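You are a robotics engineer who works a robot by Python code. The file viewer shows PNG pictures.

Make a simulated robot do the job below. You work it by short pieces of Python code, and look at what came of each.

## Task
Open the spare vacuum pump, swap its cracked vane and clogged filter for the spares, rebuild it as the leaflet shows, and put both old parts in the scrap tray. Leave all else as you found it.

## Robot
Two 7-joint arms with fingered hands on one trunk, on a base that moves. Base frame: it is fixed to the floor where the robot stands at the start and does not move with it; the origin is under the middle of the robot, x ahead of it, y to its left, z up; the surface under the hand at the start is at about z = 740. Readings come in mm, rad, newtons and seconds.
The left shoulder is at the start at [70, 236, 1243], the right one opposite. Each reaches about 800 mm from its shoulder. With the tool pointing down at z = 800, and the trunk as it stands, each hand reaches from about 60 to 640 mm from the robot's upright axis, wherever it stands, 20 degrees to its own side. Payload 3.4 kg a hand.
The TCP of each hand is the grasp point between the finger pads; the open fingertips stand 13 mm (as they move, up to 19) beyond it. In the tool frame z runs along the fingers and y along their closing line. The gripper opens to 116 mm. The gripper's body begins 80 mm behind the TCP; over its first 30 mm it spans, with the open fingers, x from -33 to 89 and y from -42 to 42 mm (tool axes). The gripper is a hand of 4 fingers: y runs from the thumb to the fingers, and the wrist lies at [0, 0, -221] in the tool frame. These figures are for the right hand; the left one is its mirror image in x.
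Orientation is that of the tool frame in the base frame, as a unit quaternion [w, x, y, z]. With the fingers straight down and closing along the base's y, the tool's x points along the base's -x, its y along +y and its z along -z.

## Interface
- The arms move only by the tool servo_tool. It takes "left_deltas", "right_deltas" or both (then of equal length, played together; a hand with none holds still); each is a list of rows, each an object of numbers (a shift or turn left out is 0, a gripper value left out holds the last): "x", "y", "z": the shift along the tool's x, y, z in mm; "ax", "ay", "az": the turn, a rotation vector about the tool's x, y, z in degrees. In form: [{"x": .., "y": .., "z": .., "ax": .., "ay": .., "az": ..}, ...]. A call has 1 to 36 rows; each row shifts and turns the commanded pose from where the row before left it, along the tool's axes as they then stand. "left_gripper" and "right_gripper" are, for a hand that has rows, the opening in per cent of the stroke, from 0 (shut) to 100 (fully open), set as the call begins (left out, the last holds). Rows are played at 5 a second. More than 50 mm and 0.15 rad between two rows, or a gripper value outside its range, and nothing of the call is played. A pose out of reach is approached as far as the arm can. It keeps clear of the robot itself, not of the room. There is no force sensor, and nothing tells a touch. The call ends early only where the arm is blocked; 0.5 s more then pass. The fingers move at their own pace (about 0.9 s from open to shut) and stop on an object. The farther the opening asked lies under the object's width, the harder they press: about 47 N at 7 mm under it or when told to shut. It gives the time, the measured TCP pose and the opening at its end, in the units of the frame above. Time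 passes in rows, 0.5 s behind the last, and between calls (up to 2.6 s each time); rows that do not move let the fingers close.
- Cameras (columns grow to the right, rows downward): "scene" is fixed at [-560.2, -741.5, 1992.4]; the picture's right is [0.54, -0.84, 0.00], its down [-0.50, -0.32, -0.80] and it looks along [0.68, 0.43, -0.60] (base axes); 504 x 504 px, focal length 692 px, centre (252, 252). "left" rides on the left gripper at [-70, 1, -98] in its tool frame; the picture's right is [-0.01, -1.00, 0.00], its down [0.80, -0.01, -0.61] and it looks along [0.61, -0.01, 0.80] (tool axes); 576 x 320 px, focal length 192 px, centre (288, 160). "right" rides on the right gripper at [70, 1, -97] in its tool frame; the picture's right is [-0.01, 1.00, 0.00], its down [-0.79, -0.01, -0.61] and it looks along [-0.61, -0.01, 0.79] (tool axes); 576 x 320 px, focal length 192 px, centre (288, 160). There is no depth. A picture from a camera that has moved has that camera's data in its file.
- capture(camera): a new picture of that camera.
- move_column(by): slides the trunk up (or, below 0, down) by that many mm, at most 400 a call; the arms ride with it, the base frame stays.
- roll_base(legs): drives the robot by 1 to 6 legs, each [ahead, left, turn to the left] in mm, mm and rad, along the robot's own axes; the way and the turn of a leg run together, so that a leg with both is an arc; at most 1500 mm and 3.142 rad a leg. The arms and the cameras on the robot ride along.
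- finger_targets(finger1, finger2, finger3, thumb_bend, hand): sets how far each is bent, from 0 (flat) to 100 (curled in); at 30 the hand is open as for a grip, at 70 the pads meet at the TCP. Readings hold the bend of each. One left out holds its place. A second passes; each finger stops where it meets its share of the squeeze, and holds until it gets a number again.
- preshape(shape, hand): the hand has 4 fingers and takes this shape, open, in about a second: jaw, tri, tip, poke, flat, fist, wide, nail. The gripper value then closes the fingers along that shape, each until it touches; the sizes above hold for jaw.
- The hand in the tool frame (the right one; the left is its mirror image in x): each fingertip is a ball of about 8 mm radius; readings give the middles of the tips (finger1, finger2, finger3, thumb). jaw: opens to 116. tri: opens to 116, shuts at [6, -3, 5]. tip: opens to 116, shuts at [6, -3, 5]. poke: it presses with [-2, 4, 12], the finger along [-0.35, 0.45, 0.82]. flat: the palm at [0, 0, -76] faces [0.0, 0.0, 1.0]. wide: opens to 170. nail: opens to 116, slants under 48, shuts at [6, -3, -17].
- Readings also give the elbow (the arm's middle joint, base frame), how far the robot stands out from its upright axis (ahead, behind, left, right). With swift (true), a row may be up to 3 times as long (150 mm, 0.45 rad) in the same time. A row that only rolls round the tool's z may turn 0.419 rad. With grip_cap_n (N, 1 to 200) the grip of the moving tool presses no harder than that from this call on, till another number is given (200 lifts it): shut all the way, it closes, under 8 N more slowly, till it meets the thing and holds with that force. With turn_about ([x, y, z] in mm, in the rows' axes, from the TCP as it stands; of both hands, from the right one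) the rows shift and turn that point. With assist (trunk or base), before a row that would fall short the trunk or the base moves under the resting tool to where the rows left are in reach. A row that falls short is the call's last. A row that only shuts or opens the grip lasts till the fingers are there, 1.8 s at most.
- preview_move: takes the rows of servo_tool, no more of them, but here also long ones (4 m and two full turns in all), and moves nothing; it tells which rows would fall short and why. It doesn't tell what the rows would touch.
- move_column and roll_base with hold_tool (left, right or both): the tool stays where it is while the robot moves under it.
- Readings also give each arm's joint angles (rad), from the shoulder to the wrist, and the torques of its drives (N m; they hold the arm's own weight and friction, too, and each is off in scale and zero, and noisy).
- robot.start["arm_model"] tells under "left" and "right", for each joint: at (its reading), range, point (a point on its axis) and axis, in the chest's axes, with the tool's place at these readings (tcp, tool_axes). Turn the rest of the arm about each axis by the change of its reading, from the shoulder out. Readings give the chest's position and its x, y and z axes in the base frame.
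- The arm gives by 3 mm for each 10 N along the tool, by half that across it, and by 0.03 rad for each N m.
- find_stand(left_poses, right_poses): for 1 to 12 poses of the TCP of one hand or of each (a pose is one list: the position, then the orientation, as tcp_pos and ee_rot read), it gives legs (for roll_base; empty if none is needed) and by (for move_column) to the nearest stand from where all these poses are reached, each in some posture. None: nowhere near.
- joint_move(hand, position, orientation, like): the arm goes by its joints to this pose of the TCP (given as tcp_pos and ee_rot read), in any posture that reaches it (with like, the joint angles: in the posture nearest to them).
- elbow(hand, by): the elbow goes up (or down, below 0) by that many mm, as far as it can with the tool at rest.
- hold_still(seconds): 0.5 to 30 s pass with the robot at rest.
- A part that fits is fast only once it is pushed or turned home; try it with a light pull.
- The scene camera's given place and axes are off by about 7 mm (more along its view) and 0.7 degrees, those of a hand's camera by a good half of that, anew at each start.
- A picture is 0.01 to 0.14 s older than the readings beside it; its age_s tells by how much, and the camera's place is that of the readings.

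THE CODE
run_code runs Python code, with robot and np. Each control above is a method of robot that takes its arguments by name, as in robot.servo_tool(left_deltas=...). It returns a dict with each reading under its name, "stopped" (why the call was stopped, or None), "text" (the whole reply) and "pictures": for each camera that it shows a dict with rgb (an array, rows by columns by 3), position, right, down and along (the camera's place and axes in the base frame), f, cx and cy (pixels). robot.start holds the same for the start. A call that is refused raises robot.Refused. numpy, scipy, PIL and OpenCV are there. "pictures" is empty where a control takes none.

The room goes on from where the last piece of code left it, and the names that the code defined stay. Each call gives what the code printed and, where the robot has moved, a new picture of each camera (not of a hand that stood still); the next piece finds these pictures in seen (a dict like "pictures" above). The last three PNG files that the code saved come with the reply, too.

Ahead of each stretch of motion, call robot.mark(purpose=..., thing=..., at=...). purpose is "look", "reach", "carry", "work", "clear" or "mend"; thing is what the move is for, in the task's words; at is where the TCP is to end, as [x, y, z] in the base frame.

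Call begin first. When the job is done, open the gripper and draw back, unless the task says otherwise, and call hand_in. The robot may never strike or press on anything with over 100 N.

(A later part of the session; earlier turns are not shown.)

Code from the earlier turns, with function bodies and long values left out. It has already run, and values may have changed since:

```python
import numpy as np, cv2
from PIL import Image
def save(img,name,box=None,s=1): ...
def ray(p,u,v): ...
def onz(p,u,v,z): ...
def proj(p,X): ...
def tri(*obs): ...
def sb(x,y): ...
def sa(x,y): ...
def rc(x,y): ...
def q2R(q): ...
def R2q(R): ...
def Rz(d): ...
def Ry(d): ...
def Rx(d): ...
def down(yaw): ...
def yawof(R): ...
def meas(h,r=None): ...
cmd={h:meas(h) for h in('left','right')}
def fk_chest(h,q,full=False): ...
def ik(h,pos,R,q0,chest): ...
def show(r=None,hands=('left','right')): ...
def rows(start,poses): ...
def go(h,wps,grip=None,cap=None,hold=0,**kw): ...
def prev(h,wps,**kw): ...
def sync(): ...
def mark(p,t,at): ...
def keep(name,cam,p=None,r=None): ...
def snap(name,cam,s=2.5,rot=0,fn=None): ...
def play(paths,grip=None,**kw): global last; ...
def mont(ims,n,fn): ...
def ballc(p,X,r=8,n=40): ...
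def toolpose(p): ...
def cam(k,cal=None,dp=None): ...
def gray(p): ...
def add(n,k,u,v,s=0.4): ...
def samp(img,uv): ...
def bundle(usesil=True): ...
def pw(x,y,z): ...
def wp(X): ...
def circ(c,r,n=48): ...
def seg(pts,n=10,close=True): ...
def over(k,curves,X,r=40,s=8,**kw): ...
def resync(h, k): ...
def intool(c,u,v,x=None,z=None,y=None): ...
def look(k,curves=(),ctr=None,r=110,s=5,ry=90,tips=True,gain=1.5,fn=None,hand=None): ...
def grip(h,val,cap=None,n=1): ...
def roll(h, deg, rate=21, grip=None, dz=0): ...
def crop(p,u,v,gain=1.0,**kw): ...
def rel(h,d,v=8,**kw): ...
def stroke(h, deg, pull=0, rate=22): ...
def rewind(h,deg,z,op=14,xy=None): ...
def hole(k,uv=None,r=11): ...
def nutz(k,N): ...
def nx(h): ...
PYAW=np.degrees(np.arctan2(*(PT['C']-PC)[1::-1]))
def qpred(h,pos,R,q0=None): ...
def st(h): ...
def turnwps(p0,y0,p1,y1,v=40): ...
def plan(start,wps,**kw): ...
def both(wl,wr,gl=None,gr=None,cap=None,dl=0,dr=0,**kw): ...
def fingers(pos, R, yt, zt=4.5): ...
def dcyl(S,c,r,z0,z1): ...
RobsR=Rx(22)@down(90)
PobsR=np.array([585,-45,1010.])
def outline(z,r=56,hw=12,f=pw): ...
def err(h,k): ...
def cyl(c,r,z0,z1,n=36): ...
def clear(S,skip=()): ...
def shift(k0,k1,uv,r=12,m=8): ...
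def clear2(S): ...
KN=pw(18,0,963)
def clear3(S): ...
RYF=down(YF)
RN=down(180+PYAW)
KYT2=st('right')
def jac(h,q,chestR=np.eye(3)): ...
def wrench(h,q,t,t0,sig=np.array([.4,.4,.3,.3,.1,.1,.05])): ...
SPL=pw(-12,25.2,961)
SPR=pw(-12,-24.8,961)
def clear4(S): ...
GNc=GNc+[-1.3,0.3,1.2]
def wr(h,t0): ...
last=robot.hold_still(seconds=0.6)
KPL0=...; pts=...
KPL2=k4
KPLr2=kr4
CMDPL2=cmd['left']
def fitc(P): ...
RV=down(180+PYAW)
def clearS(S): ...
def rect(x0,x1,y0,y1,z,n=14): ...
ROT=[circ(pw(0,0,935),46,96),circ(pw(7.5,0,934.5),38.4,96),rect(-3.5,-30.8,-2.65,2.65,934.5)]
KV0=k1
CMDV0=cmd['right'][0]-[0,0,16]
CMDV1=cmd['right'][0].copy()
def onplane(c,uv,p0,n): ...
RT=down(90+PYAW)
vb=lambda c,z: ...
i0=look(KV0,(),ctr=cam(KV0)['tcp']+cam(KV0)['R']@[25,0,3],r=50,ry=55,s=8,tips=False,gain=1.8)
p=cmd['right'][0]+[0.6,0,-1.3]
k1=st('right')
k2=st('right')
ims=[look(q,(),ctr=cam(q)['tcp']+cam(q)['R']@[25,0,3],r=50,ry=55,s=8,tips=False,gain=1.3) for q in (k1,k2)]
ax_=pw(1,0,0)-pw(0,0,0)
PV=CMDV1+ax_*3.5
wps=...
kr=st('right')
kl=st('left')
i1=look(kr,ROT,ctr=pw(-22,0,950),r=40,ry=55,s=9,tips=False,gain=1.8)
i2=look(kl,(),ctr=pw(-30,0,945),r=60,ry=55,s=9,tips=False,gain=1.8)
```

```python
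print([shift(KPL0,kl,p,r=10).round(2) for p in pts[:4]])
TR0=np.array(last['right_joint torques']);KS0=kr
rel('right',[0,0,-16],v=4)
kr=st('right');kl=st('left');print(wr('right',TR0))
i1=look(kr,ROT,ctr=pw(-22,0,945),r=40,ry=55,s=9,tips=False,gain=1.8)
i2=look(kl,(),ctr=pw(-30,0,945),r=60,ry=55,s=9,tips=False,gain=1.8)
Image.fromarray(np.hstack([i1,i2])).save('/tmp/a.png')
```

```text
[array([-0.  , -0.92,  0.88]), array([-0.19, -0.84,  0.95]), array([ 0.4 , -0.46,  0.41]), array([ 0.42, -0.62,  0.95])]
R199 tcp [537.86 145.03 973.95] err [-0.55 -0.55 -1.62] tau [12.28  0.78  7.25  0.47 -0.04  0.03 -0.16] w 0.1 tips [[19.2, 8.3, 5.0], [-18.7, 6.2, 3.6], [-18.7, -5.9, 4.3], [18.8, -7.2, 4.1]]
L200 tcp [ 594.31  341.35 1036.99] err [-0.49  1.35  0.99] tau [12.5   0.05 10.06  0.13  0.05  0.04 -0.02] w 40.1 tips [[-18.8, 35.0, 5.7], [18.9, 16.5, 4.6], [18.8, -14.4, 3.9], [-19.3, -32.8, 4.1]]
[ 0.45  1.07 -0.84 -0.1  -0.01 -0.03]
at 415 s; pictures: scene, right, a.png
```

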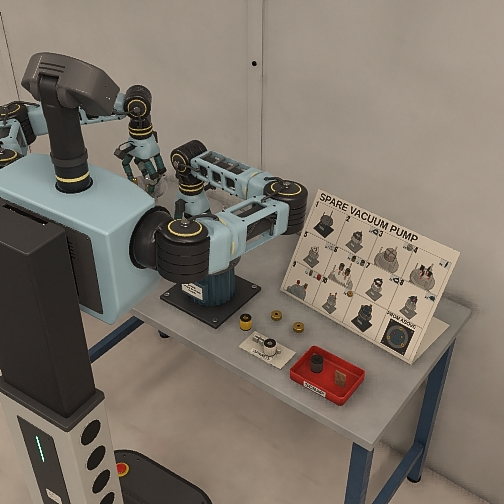

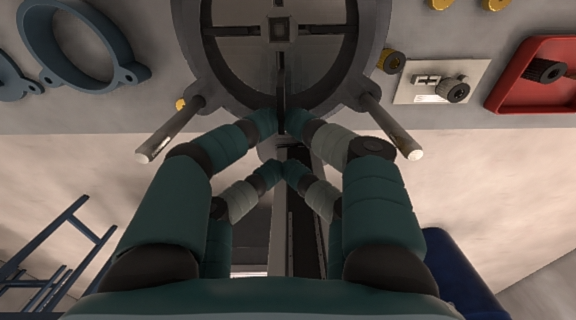

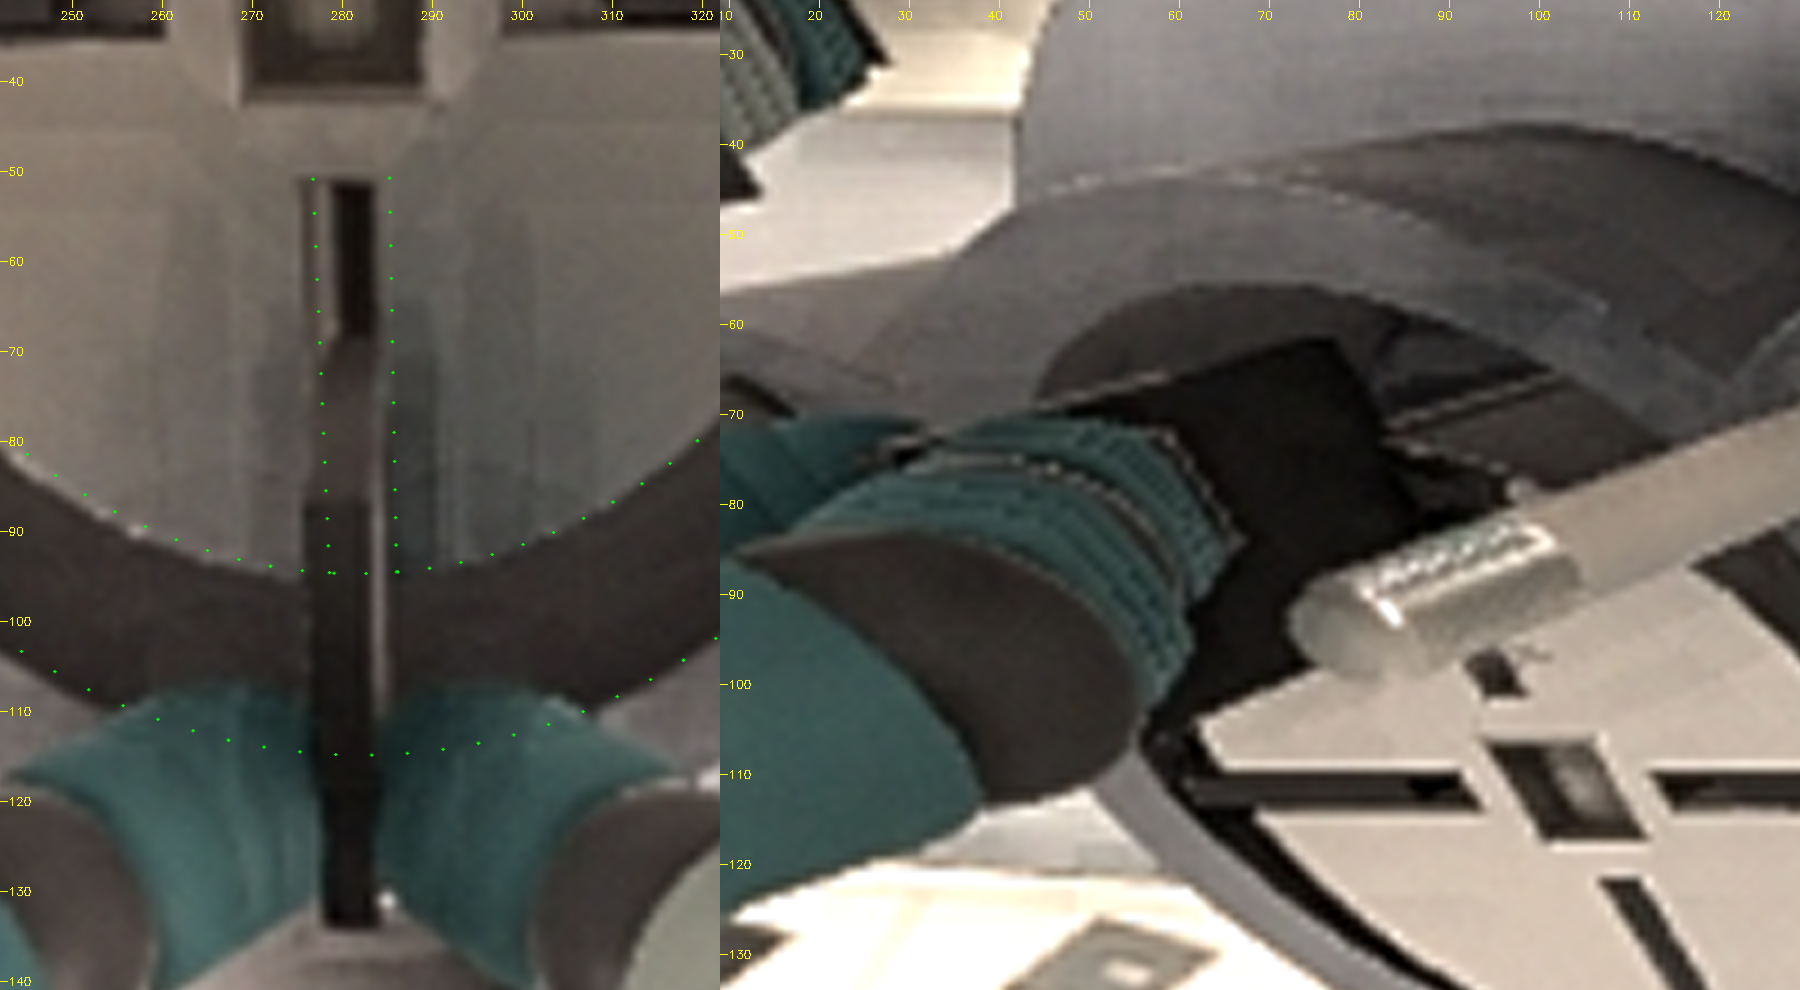

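```python
try: go('right',[(CMDV0+[0.3,0.3,16],RV,6),(CMDV0+[0.1,0.3,0.2],RV,4)],hold=1)
except RuntimeError as ex: print(ex)
kr=st('right');print(wr('right',TR0))
ims=[look(q,(),ctr=cam(q)['tcp']+cam(q)['R']@[25,0,3],r=50,ry=55,s=8,tips=False,gain=2.0) for q in (KV0,kr)]
mont(ims,2,'/tmp/a.png')
```

```text
R201 tcp [533.88 144.85 936.22] err [-1.14 -1.27 -1.55] tau [11.88  0.99  7.12  0.2  -0.64 -0.09 -0.19] w 0.1 tips [[19.2, 8.3, 5.0], [-18.7, 6.2, 3.6], [-18.7, -5.9, 4.3], [18.2, -8.6, 4.1]]
[-1.41  0.48  1.08 -0.05  0.11 -0.07]
at 418 s; pictures: scene, right, a.png
```

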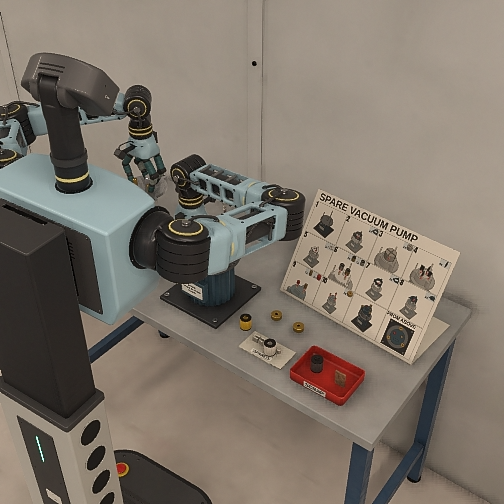

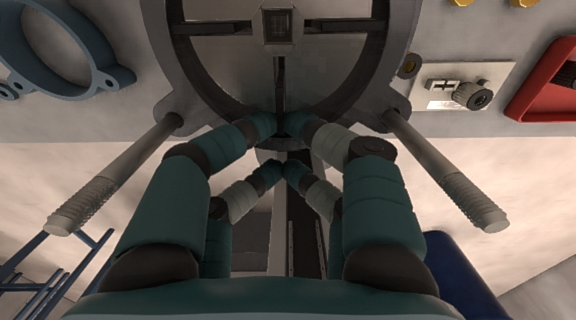

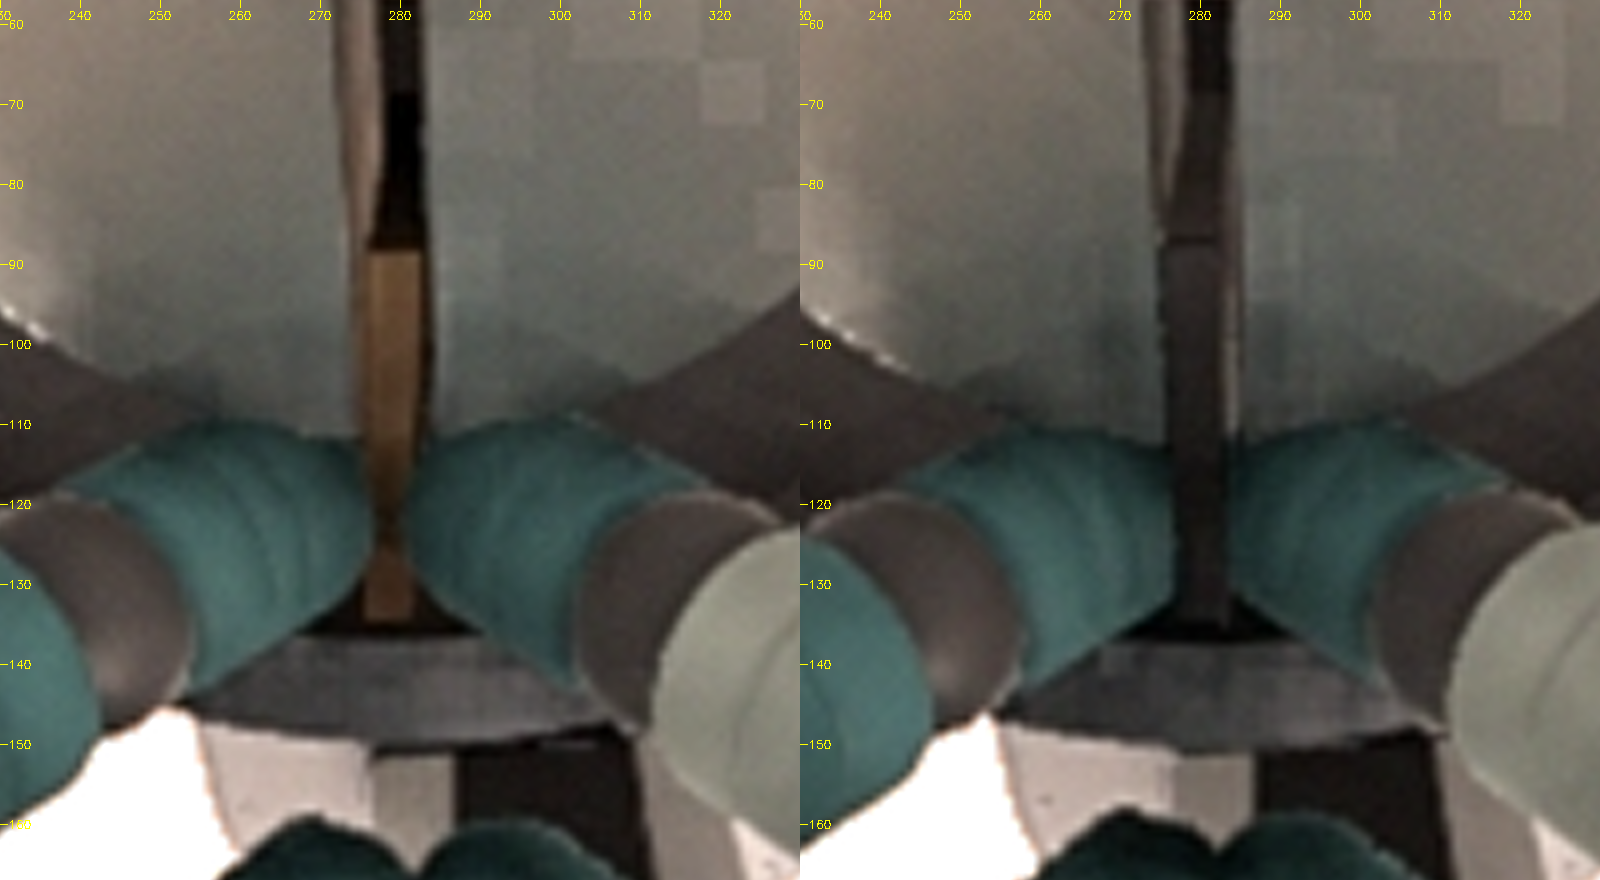

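```python
mark('clear','spare vane',CMDV0+[0,0,35])
go('right',[cmd['right']],grip=7,cap=8,hold=3)
k1=st('right')
rel('right',[0,0,34],v=7)
kr=st('right');kl=st('left')
i1=look(kr,ROT,ctr=pw(-15,0,935),r=60,ry=55,s=8,tips=False,gain=2.2)
i2=look(kl,(),ctr=pw(-20,0,935),r=60,ry=55,s=8,tips=False,gain=2.2)
Image.fromarray(np.hstack([i1,i2])).save('/tmp/a.png')
```

```text
R202 tcp [535.76 144.78 936.37] err [ 0.74 -1.35 -1.4 ] tau [12.1   0.37  7.14  0.71 -0.24 -0.27 -0.16] w 7.2 tips [[18.9, 13.1, 4.9], [-19.3, 11.0, 3.5], [-19.1, -9.7, 4.1], [17.8, -11.9, 4.8]]
R203 tcp [534.82 143.54 969.1 ] err [-0.2  -2.58 -2.67] tau [12.44 -0.5   7.2   0.17 -0.02  0.03 -0.19] w 7.1 tips [[18.9, 13.1, 4.9], [-18.9, 11.8, 5.0], [-19.2, -12.4, 5.1], [17.8, -11.9, 4.8]]
L204 tcp [ 594.26  341.35 1037.04] err [-0.54  1.35  1.04] tau [12.85  0.06  9.96 -0.08  0.03  0.04 -0.04] w 40.1 tips [[-18.8, 35.0, 5.7], [18.9, 16.5, 4.6], [18.8, -14.4, 3.9], [-19.3, -32.8, 4.1]]
at 421 s; pictures: scene, right, a.png
```

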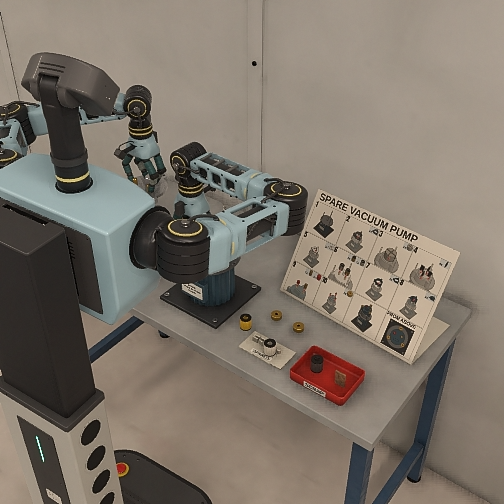

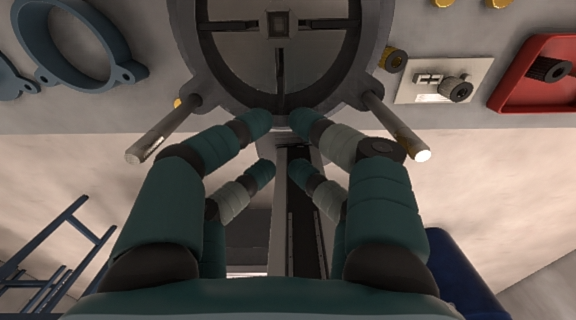

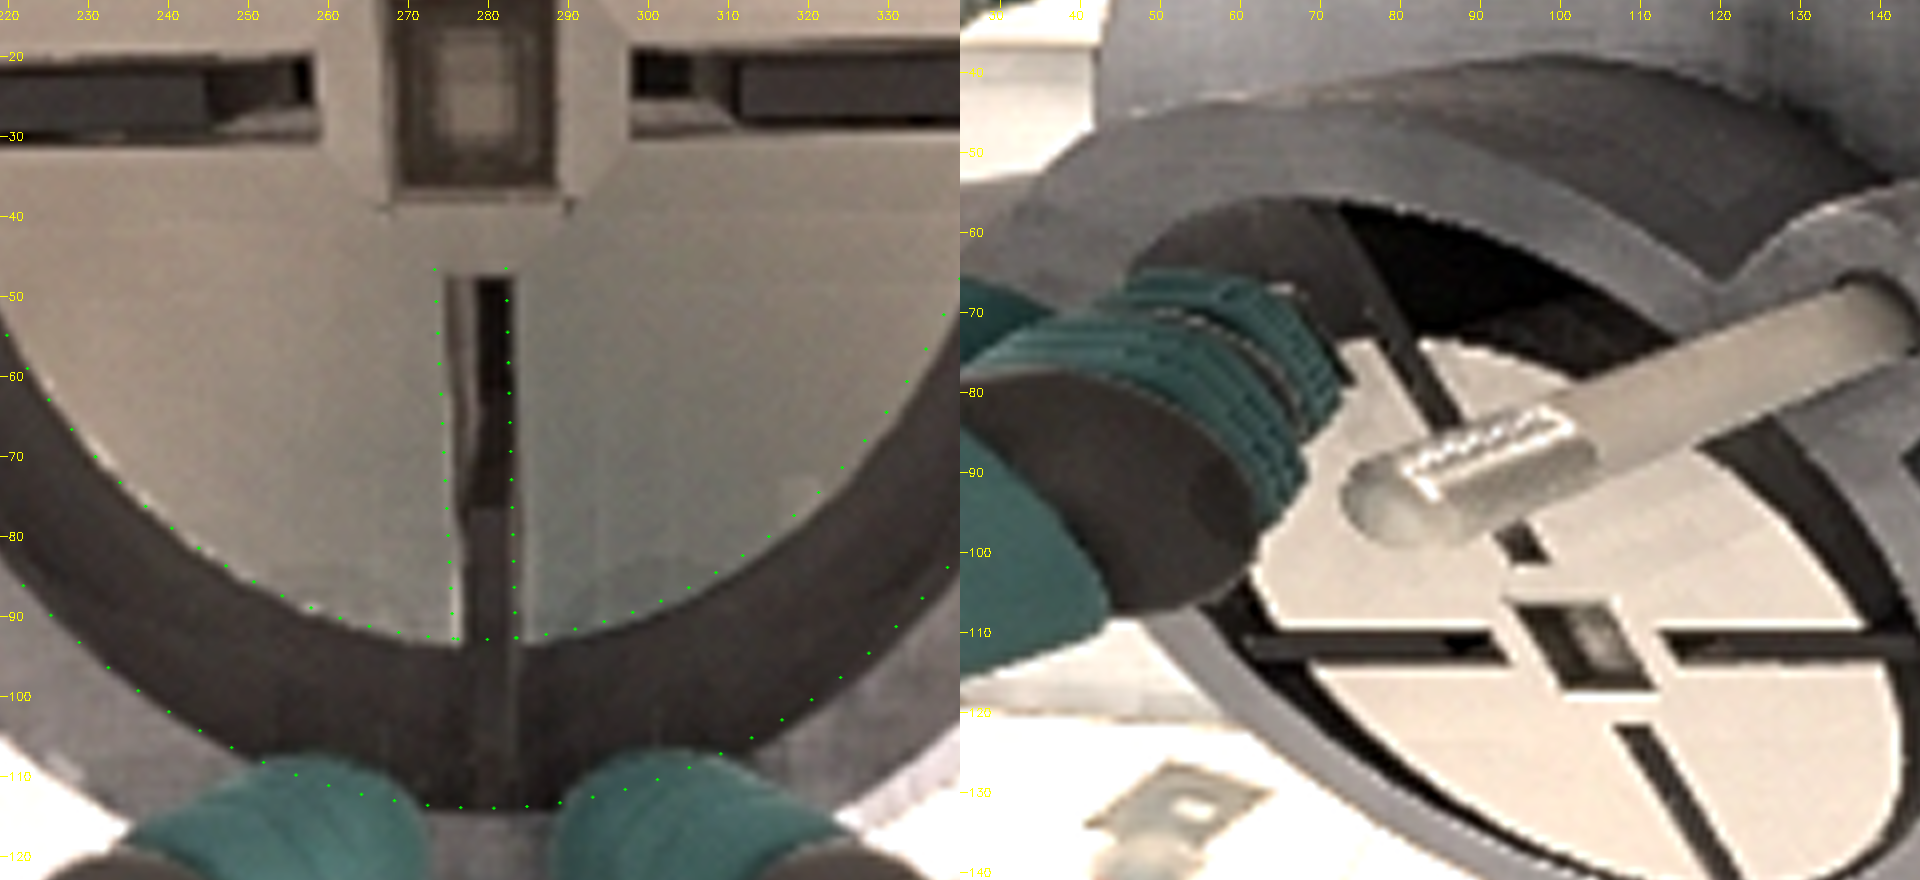

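```python
mark('carry','end plate',GNc)
p2=CMDPL2[0]
both([(np.array([594.8,160,1036.]),RN,16),(p2+[0,0,2],RN,6)],[(np.array([535,144,1022.]),RV,16),(np.array([545,60,1035.]),down(140),28),(PobsR,RobsR,25)],gr=60,dl=8)
kl=st('left');kr=st('right')
print([shift(KPL2,kl,p,r=10).round(2) for p in pts[:4]])
ims=[look(q,(),ctr=cam(q)['tcp'],r=150,ry=100,s=3,tips=False) for q in (KPL2,kl)]+[look(q,(),ctr=pw(0,0,1000),r=56,ry=30,s=8,tips=False,gain=1.3) for q in (KPLr2,kr)]
mont(ims,2,'/tmp/a.png')
```

```text
L205 tcp [ 594.61  139.48 1032.84] err [-0.19 -0.72  0.44] tau [14.43 -0.69 10.15  0.62  0.06  0.05  0.  ] w 40.1 tips [[-18.8, 35.0, 5.7], [18.9, 16.5, 4.6], [18.8, -14.4, 3.9], [-19.3, -32.8, 4.1]]
R206 tcp [ 583.04  -45.75 1008.11] err [-1.96 -0.75 -1.89] tau [10.39  1.52  7.18  0.45  0.13 -0.19 -0.11] w 69.4 tips [[19.6, 43.0, 5.0], [-18.5, 43.2, 4.4], [-18.6, -43.0, 5.1], [17.8, -43.3, 4.7]]
[array([ 0.11, -0.56,  0.94]), array([-0.16, -0.23,  0.97]), array([-0.22, -0.29,  0.85]), array([ 0.31, -0.23,  0.91])]
at 427 s; pictures: scene, right, left, a.png
```

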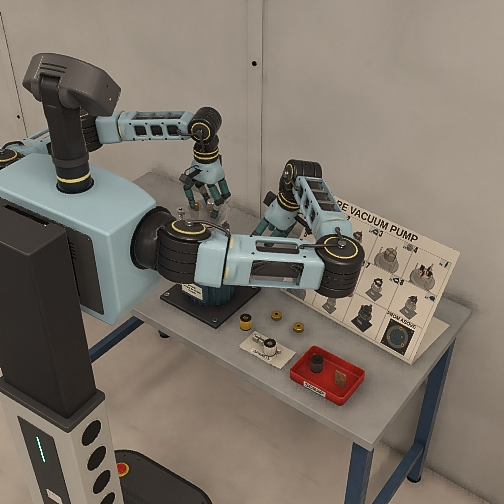

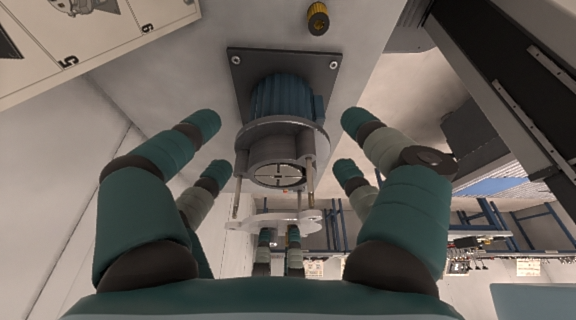

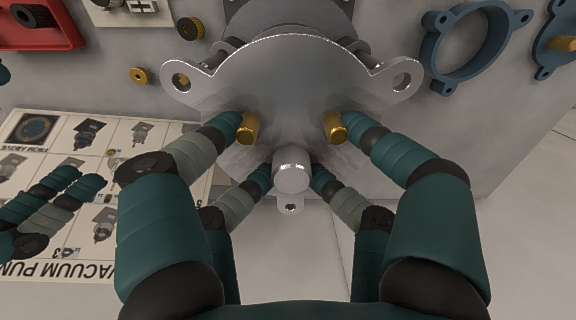

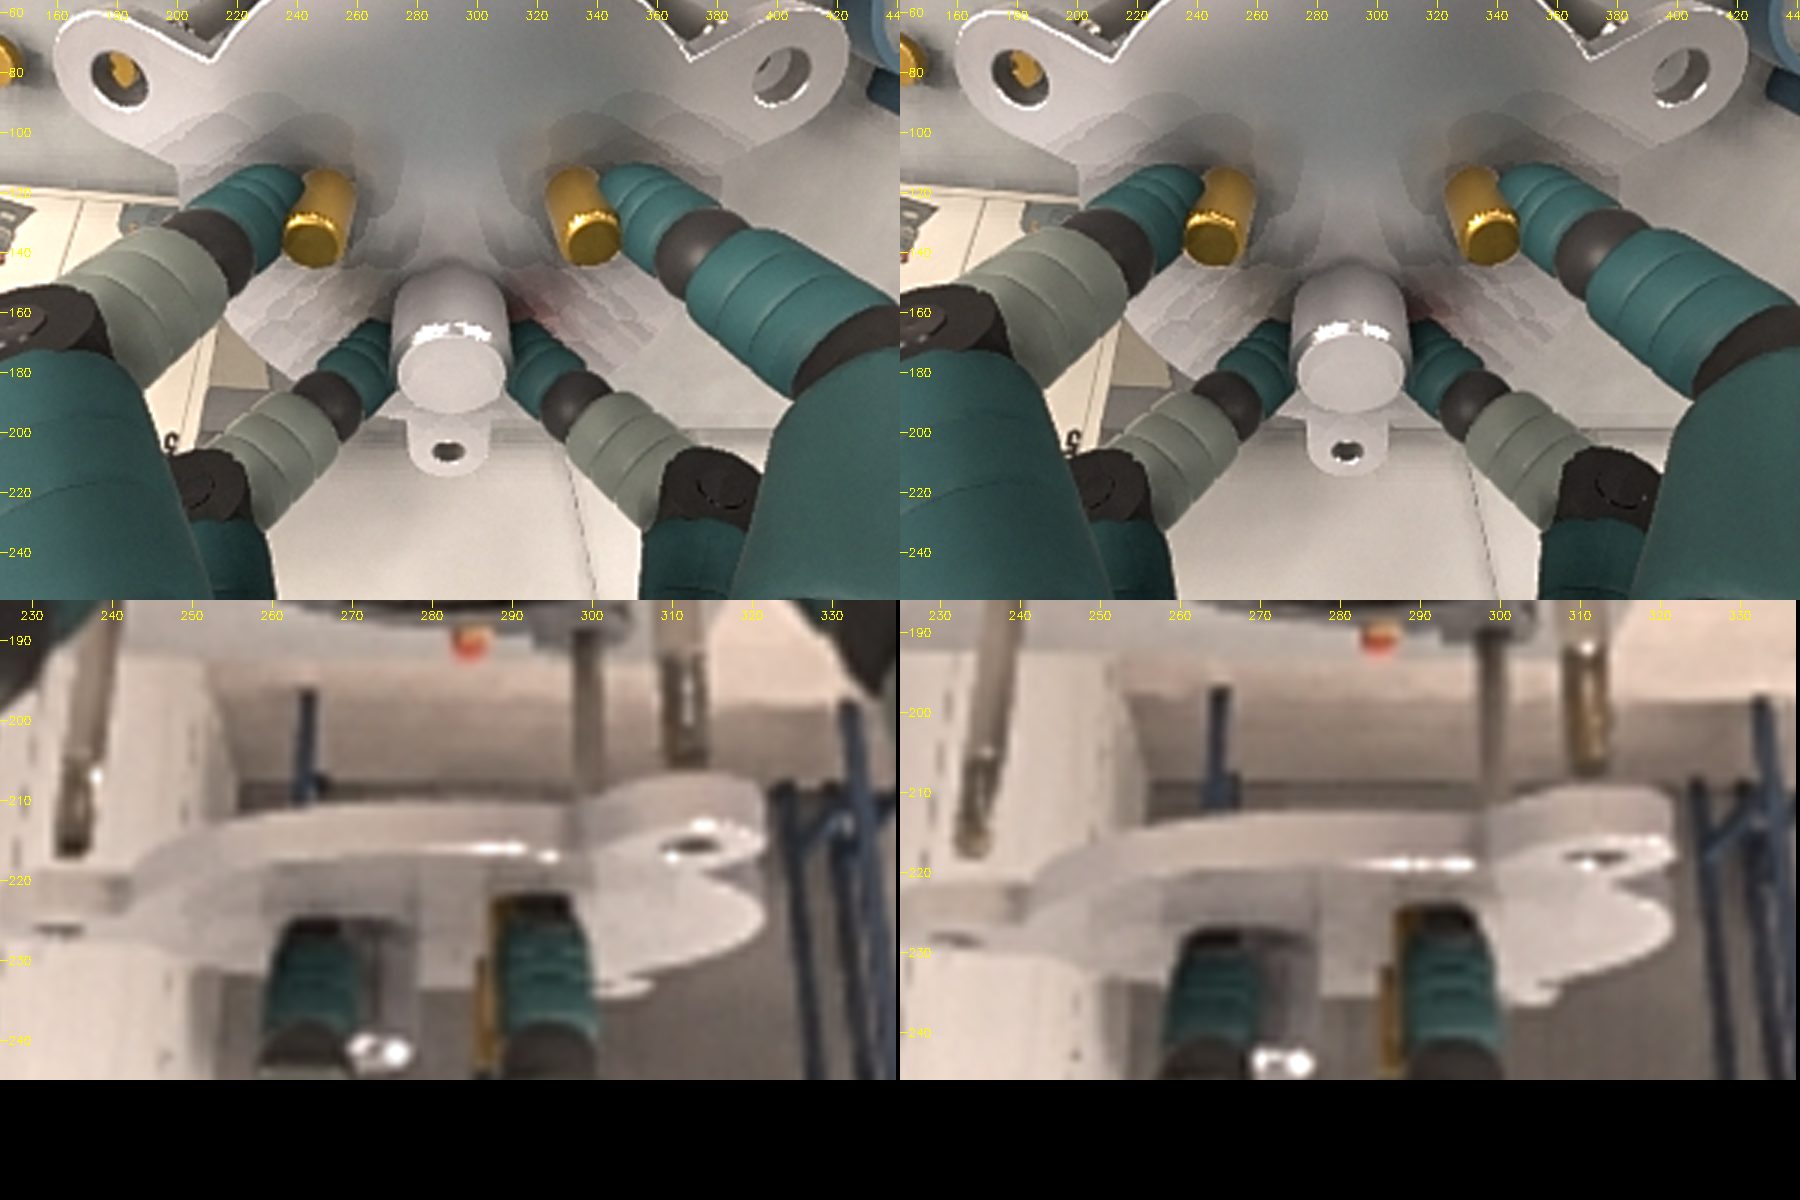

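```python
print([shift(KPL2,kl,p,r=8).round(2) for p in ((218,46),(363,46),(140,75))])
TB1=np.array(last['left_joint torques'])
try: go('left',[(p2+[0,0.2,-4],RN,4),(p2+[0,0.2,-12],RN,2.7)],vend=2.5)
except RuntimeError as ex: print(ex)
kl=st('left');kr=st('right');print(wr('left',TB1))
print([shift(KPL2,kl,p,r=10).round(2) for p in pts[:4]])
i1=look(kl,(),ctr=cam(kl)['tcp'],r=150,ry=100,s=3,tips=False);i2=look(kr,(),ctr=pw(0,0,1000),r=56,ry=37,s=8,tips=False,gain=1.3)
mont([i1,i2],2,'/tmp/a.png')
```

```text
[array([ 1.75, -0.05,  0.98]), array([-0.11, -0.  ,  0.99]), array([ 1.34, -0.1 ,  0.95])]
L207 tcp [ 593.78  140.46 1020.03] err [-1.02  0.06  1.63] tau [14.18 -1.24  9.77  0.79 -0.05 -0.09  0.  ] w 40.2 tips [[-18.8, 35.0, 5.7], [18.9, 16.5, 4.6], [18.8, -14.4, 3.9], [-19.3, -32.8, 4.1]]
R208 tcp [ 583.13  -45.69 1008.12] err [-1.87 -0.69 -1.88] tau [10.23  2.09  7.35  0.61  0.17 -0.22 -0.16] w 69.4 tips [[19.6, 43.0, 5.0], [-18.5, 43.2, 4.4], [-18.6, -43.0, 5.1], [17.8, -43.3, 4.7]]
[-0.21  0.94  1.2  -0.08  0.08  0.01]
[array([ 0.04, -0.63,  0.93]), array([-0.21, -0.2 ,  0.97]), array([-0.05, -0.44,  0.83]), array([ 0.23, -0.29,  0.96])]
at 428 s; pictures: scene, left, a.png
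```

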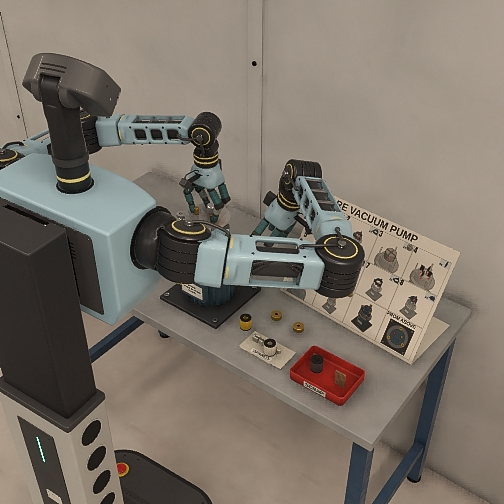

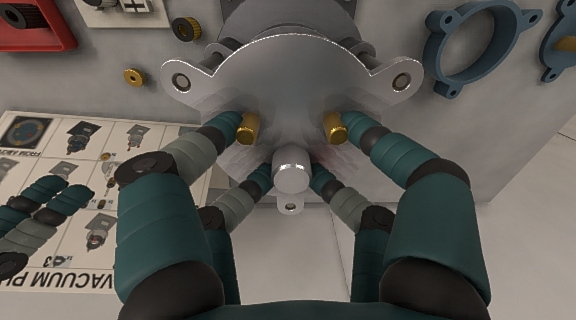

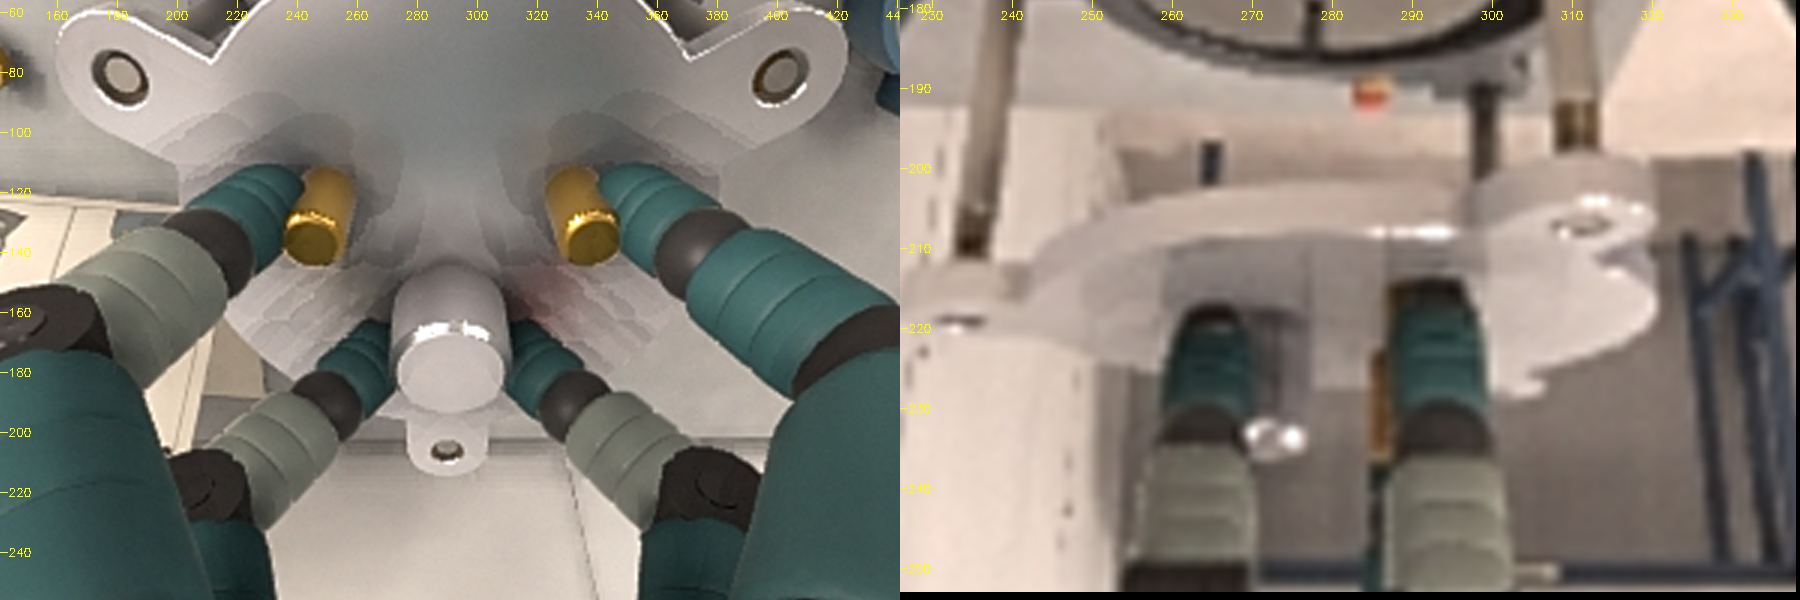

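```python
try: go('left',[(GNc+[0.3,0.1,8],RN,7),(GNc+[0.2,0.1,-3.0],RN,3.5)],hold=1)
except RuntimeError as ex: print(ex)
kl=st('left');kr=st('right');print(wr('left',TB1))
print([shift(KPL0,kl,p,r=10).round(2) for p in pts[:4]])
i1=look(kl,[outline(943)],ctr=cam(kl)['tcp'],r=150,ry=100,s=3,tips=False);i2=look(kr,[outline(943),outline(935)],ctr=pw(0,0,945),r=56,ry=37,s=8,tips=False,gain=1.3)
mont([i1,i2],2,'/tmp/a.png')
```

```text
L209 tcp [595.49 139.98 957.73] err [ 0.69 -0.32  3.33] tau [10.19 -1.32  5.65  1.48  0.93  0.17 -0.01] w 37.8 tips [[-19.5, 33.2, 3.9], [19.5, 12.8, 4.5], [18.9, -12.1, 3.7], [-18.0, -31.7, 4.0]]
R210 tcp [ 583.03  -45.6  1008.01] err [-1.97 -0.6  -1.99] tau [10.04  1.7   7.08  0.41  0.19 -0.19 -0.15] w 69.4 tips [[19.6, 43.0, 5.0], [-18.5, 43.2, 4.4], [-18.6, -43.0, 5.1], [17.8, -43.3, 4.7]]
[ 4.18  0.78 10.4  -0.03  0.09  0.02]
[array([-0.18, -3.01,  0.85]), array([ 0.72, -2.67,  0.92]), array([ 0.92, -1.96,  0.42]), array([-0.31, -3.86,  0.97])]
at 431 s; pictures: scene, left, a.png
```

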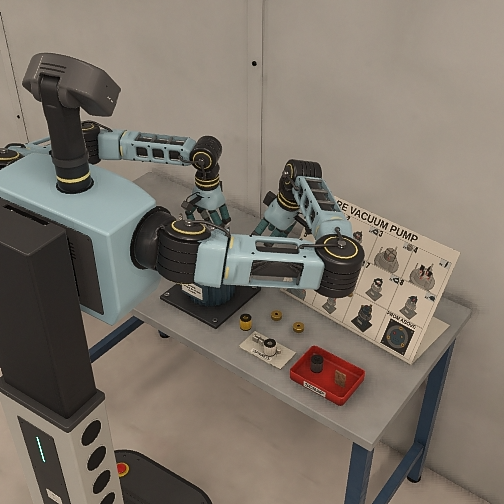

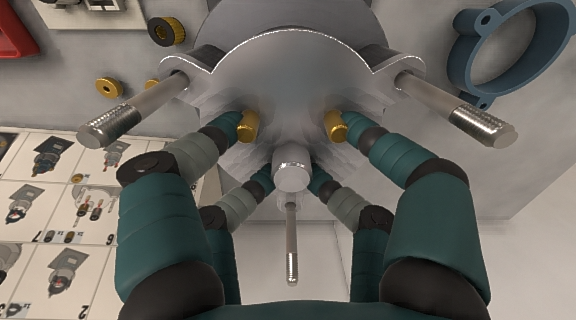

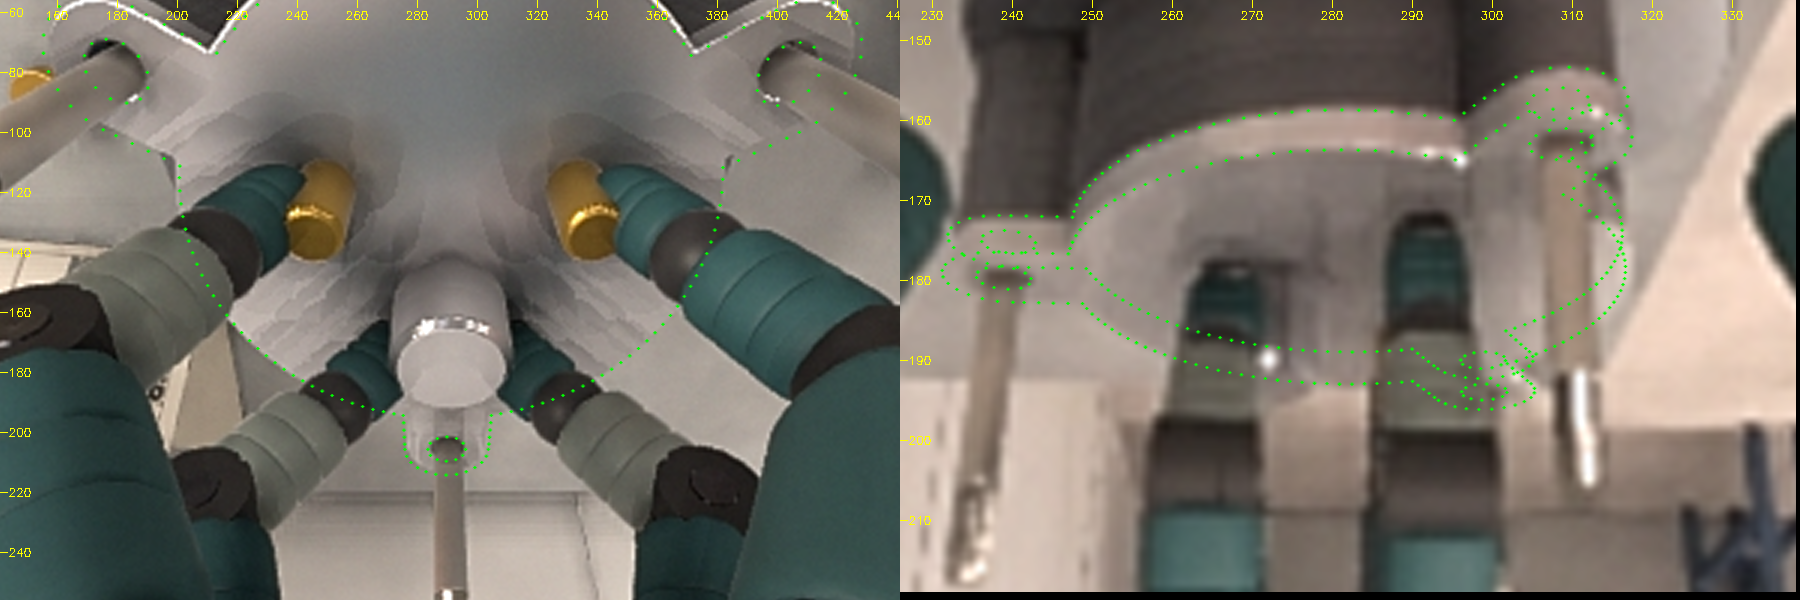

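```python
YT=onz(cam(KYT2),275.5,121.0,773);a=onz(cam(KYT2),275.3,103,773);b=onz(cam(KYT2),275.8,139.3,773);YT=(a+b)/2;print(YT,np.linalg.norm(a-b))
mark('clear','end plate',[594,300,1032])
go('left',[(GNc,RN)],grip=58,hold=2)
k1=st('left')
mark('reach','yellow filter',np.r_[YT[:2],772])
GYT=np.r_[YT[:2]+[1.3,0.6],772.5]
both([(np.r_[GNc[:2],1022],RN,16),(np.array([594,170,1034.]),RN,20),(np.array([594,320,1034.]),RN,22)],[(np.array([548,-25,920.]),down(62),26),(GYT+[0,0,70],RYF,26),(GYT+[0,0,28],RYF,14)],gr=17)
kr=st('right');kl=st('left')
i1=look(kr,cyl(YT,15,741,773),ctr=YT,r=56,ry=50,s=8,tips=False)
i2=look(kl,cyl(KN,13,943,963)+cyl(SPL,5.5,943,961)+cyl(SPR,5.5,943,961)+[outline(943)],ctr=pw(0,0,950),r=75,ry=66,s=6,tips=False)
mont([i1,i2],2,'/tmp/a.png')
```

```text
[534.54  -9.56 773.  ] 30.513048176795305
L211 tcp [593.21 140.01 957.36] err [-1.39 -0.19 -0.04] tau [13.21 -1.34  8.87  1.07  0.02  0.06 -0.03] w 67.8 tips [[-18.5, 42.9, 4.8], [19.4, 42.5, 4.6], [18.8, -41.8, 3.9], [-18.2, -42.6, 3.8]]
R212 tcp [534.62 -10.63 800.08] err [-1.22 -1.67 -0.42] tau [10.66  1.92  6.33  1.86  0.06  0.01 -0.19] w 20.6 tips [[18.9, 17.6, 4.0], [-18.5, 18.3, 5.0], [-19.7, -18.2, 3.7], [17.9, -17.4, 4.7]]
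L213 tcp [ 592.48  319.43 1034.51] err [-1.52 -0.57  0.51] tau [11.47  0.09  8.93  0.    0.05  0.06  0.  ] w 66.3 tips [[-18.3, 41.1, 3.6], [19.4, 42.5, 4.6], [18.8, -41.8, 3.9], [-17.5, -41.7, 4.5]]
at 436 s; pictures: scene, right, left, a.png
```

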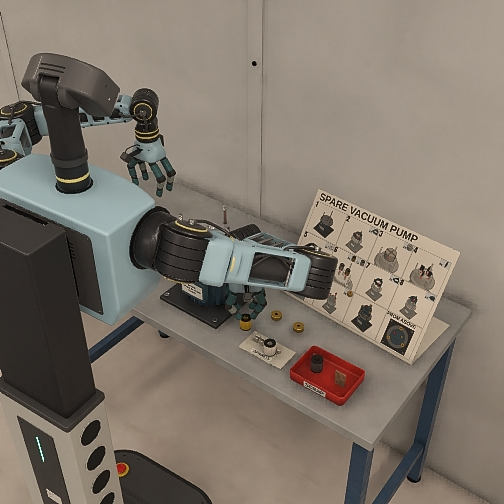

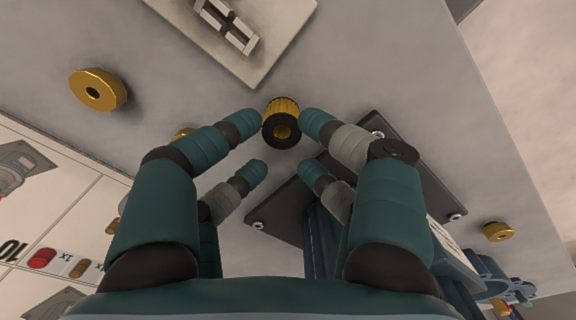

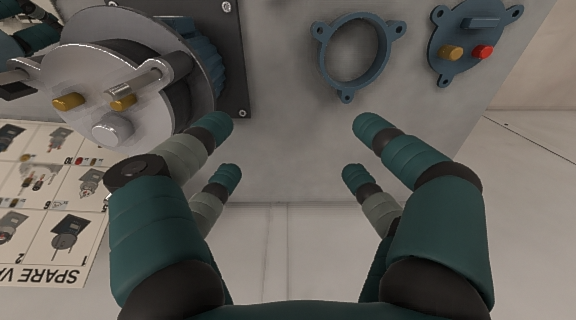

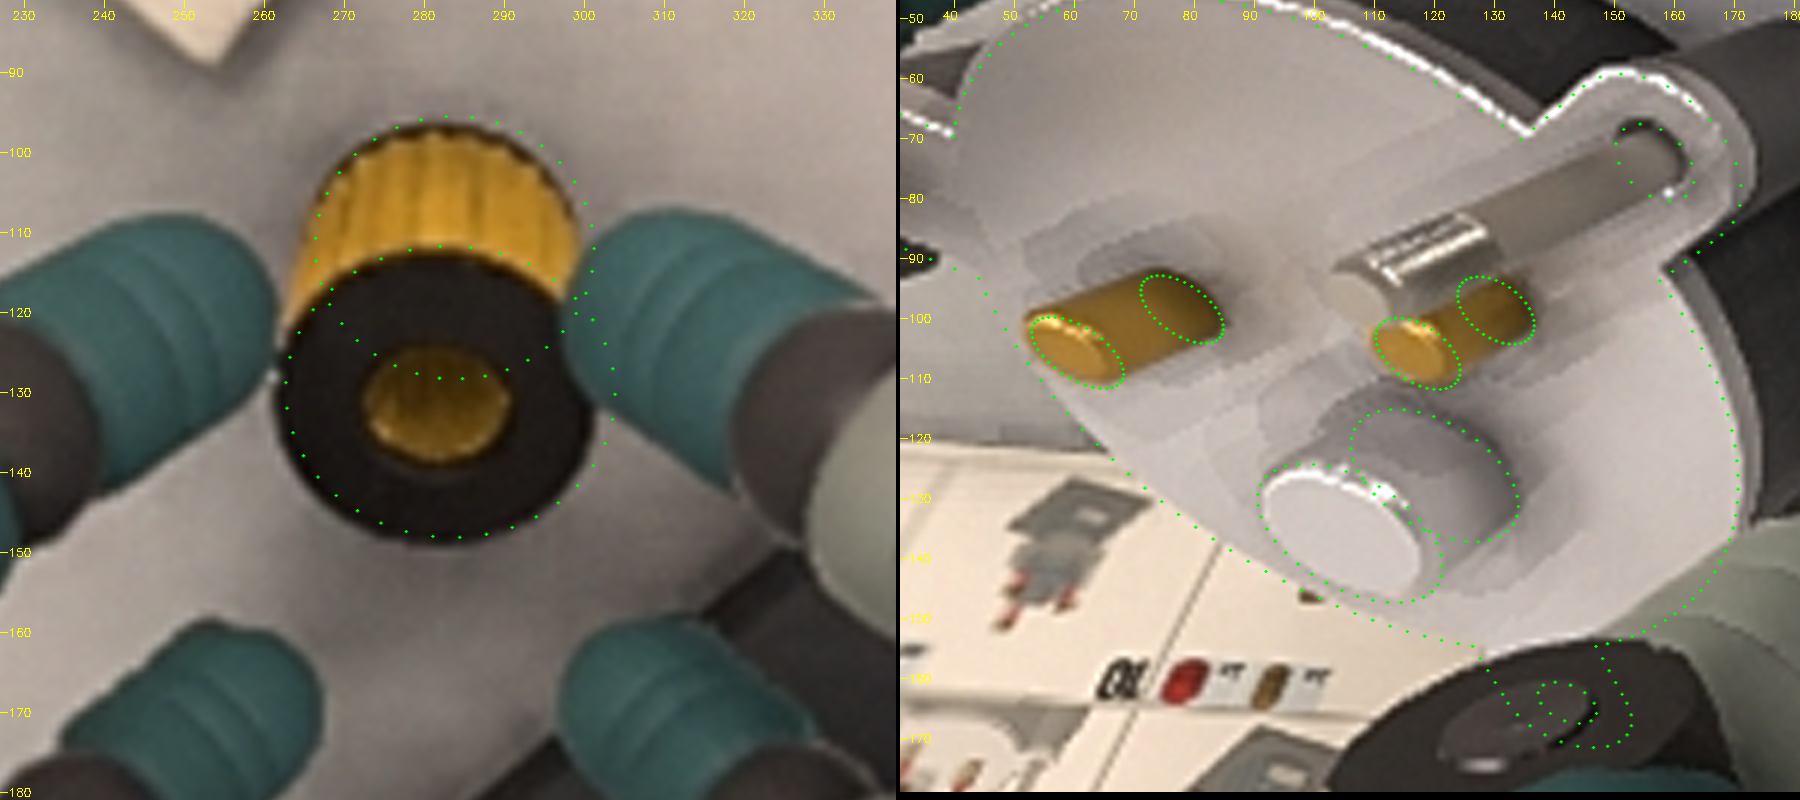

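```python
def topc(k,u,v0,v1,z):
    c=cam(k);a=onz(c,u,v0,z);b=onz(c,u,v1,z);m=(a+b)/2;return m,c['R'].T@(m-c['tcp']),np.linalg.norm(a-b)
m,t,d=topc(kr,281.4,112,149.3,773);print(m,t,d)
dxy=(m-cam(kr)['tcp'])[:2]
rel('right',[dxy[0],dxy[1],-28.2],v=9)
k1=st('right')
last=robot.finger_targets(finger1=68.7,finger2=68.7,finger3=68.7,thumb_bend=68.7,hand='right')
k2=st('right');print(last['right_bend'])
ims=[look(q,[circ(cam(q)['tcp']+[0,0,773-cam(q)['tcp'][2]],15)],ctr=cam(q)['tcp'],r=56,ry=50,s=8,tips=False) for q in (k1,k2)]
mont(ims,2,'/tmp/a.png')
```

```text
[535.91 -10.25 773.  ] [-1.26 -0.6  27.08] 30.90506693425468
R214 tcp [537.9  -10.49 772.34] err [ 0.77 -1.92  0.04] tau [ 9.68  2.06  5.91  1.98 -0.09 -0.02 -0.18] w 20.6 tips [[18.9, 17.6, 4.0], [-18.5, 18.3, 5.0], [-19.7, -18.2, 3.7], [17.9, -17.4, 4.7]]
R215 tcp [537.91 -10.99 772.25] err [ 0.78 -2.41 -0.05] tau [10.31  1.66  6.05  1.92 -0.04  0.   -0.18] w 8.1 tips [[19.1, 12.2, 5.0], [-19.5, 11.5, 4.9], [-19.2, -11.9, 5.5], [19.4, -10.8, 4.9]]
[67.0, 68.0, 67.0, 68.0]
at 439 s; pictures: scene, right, a.png
```

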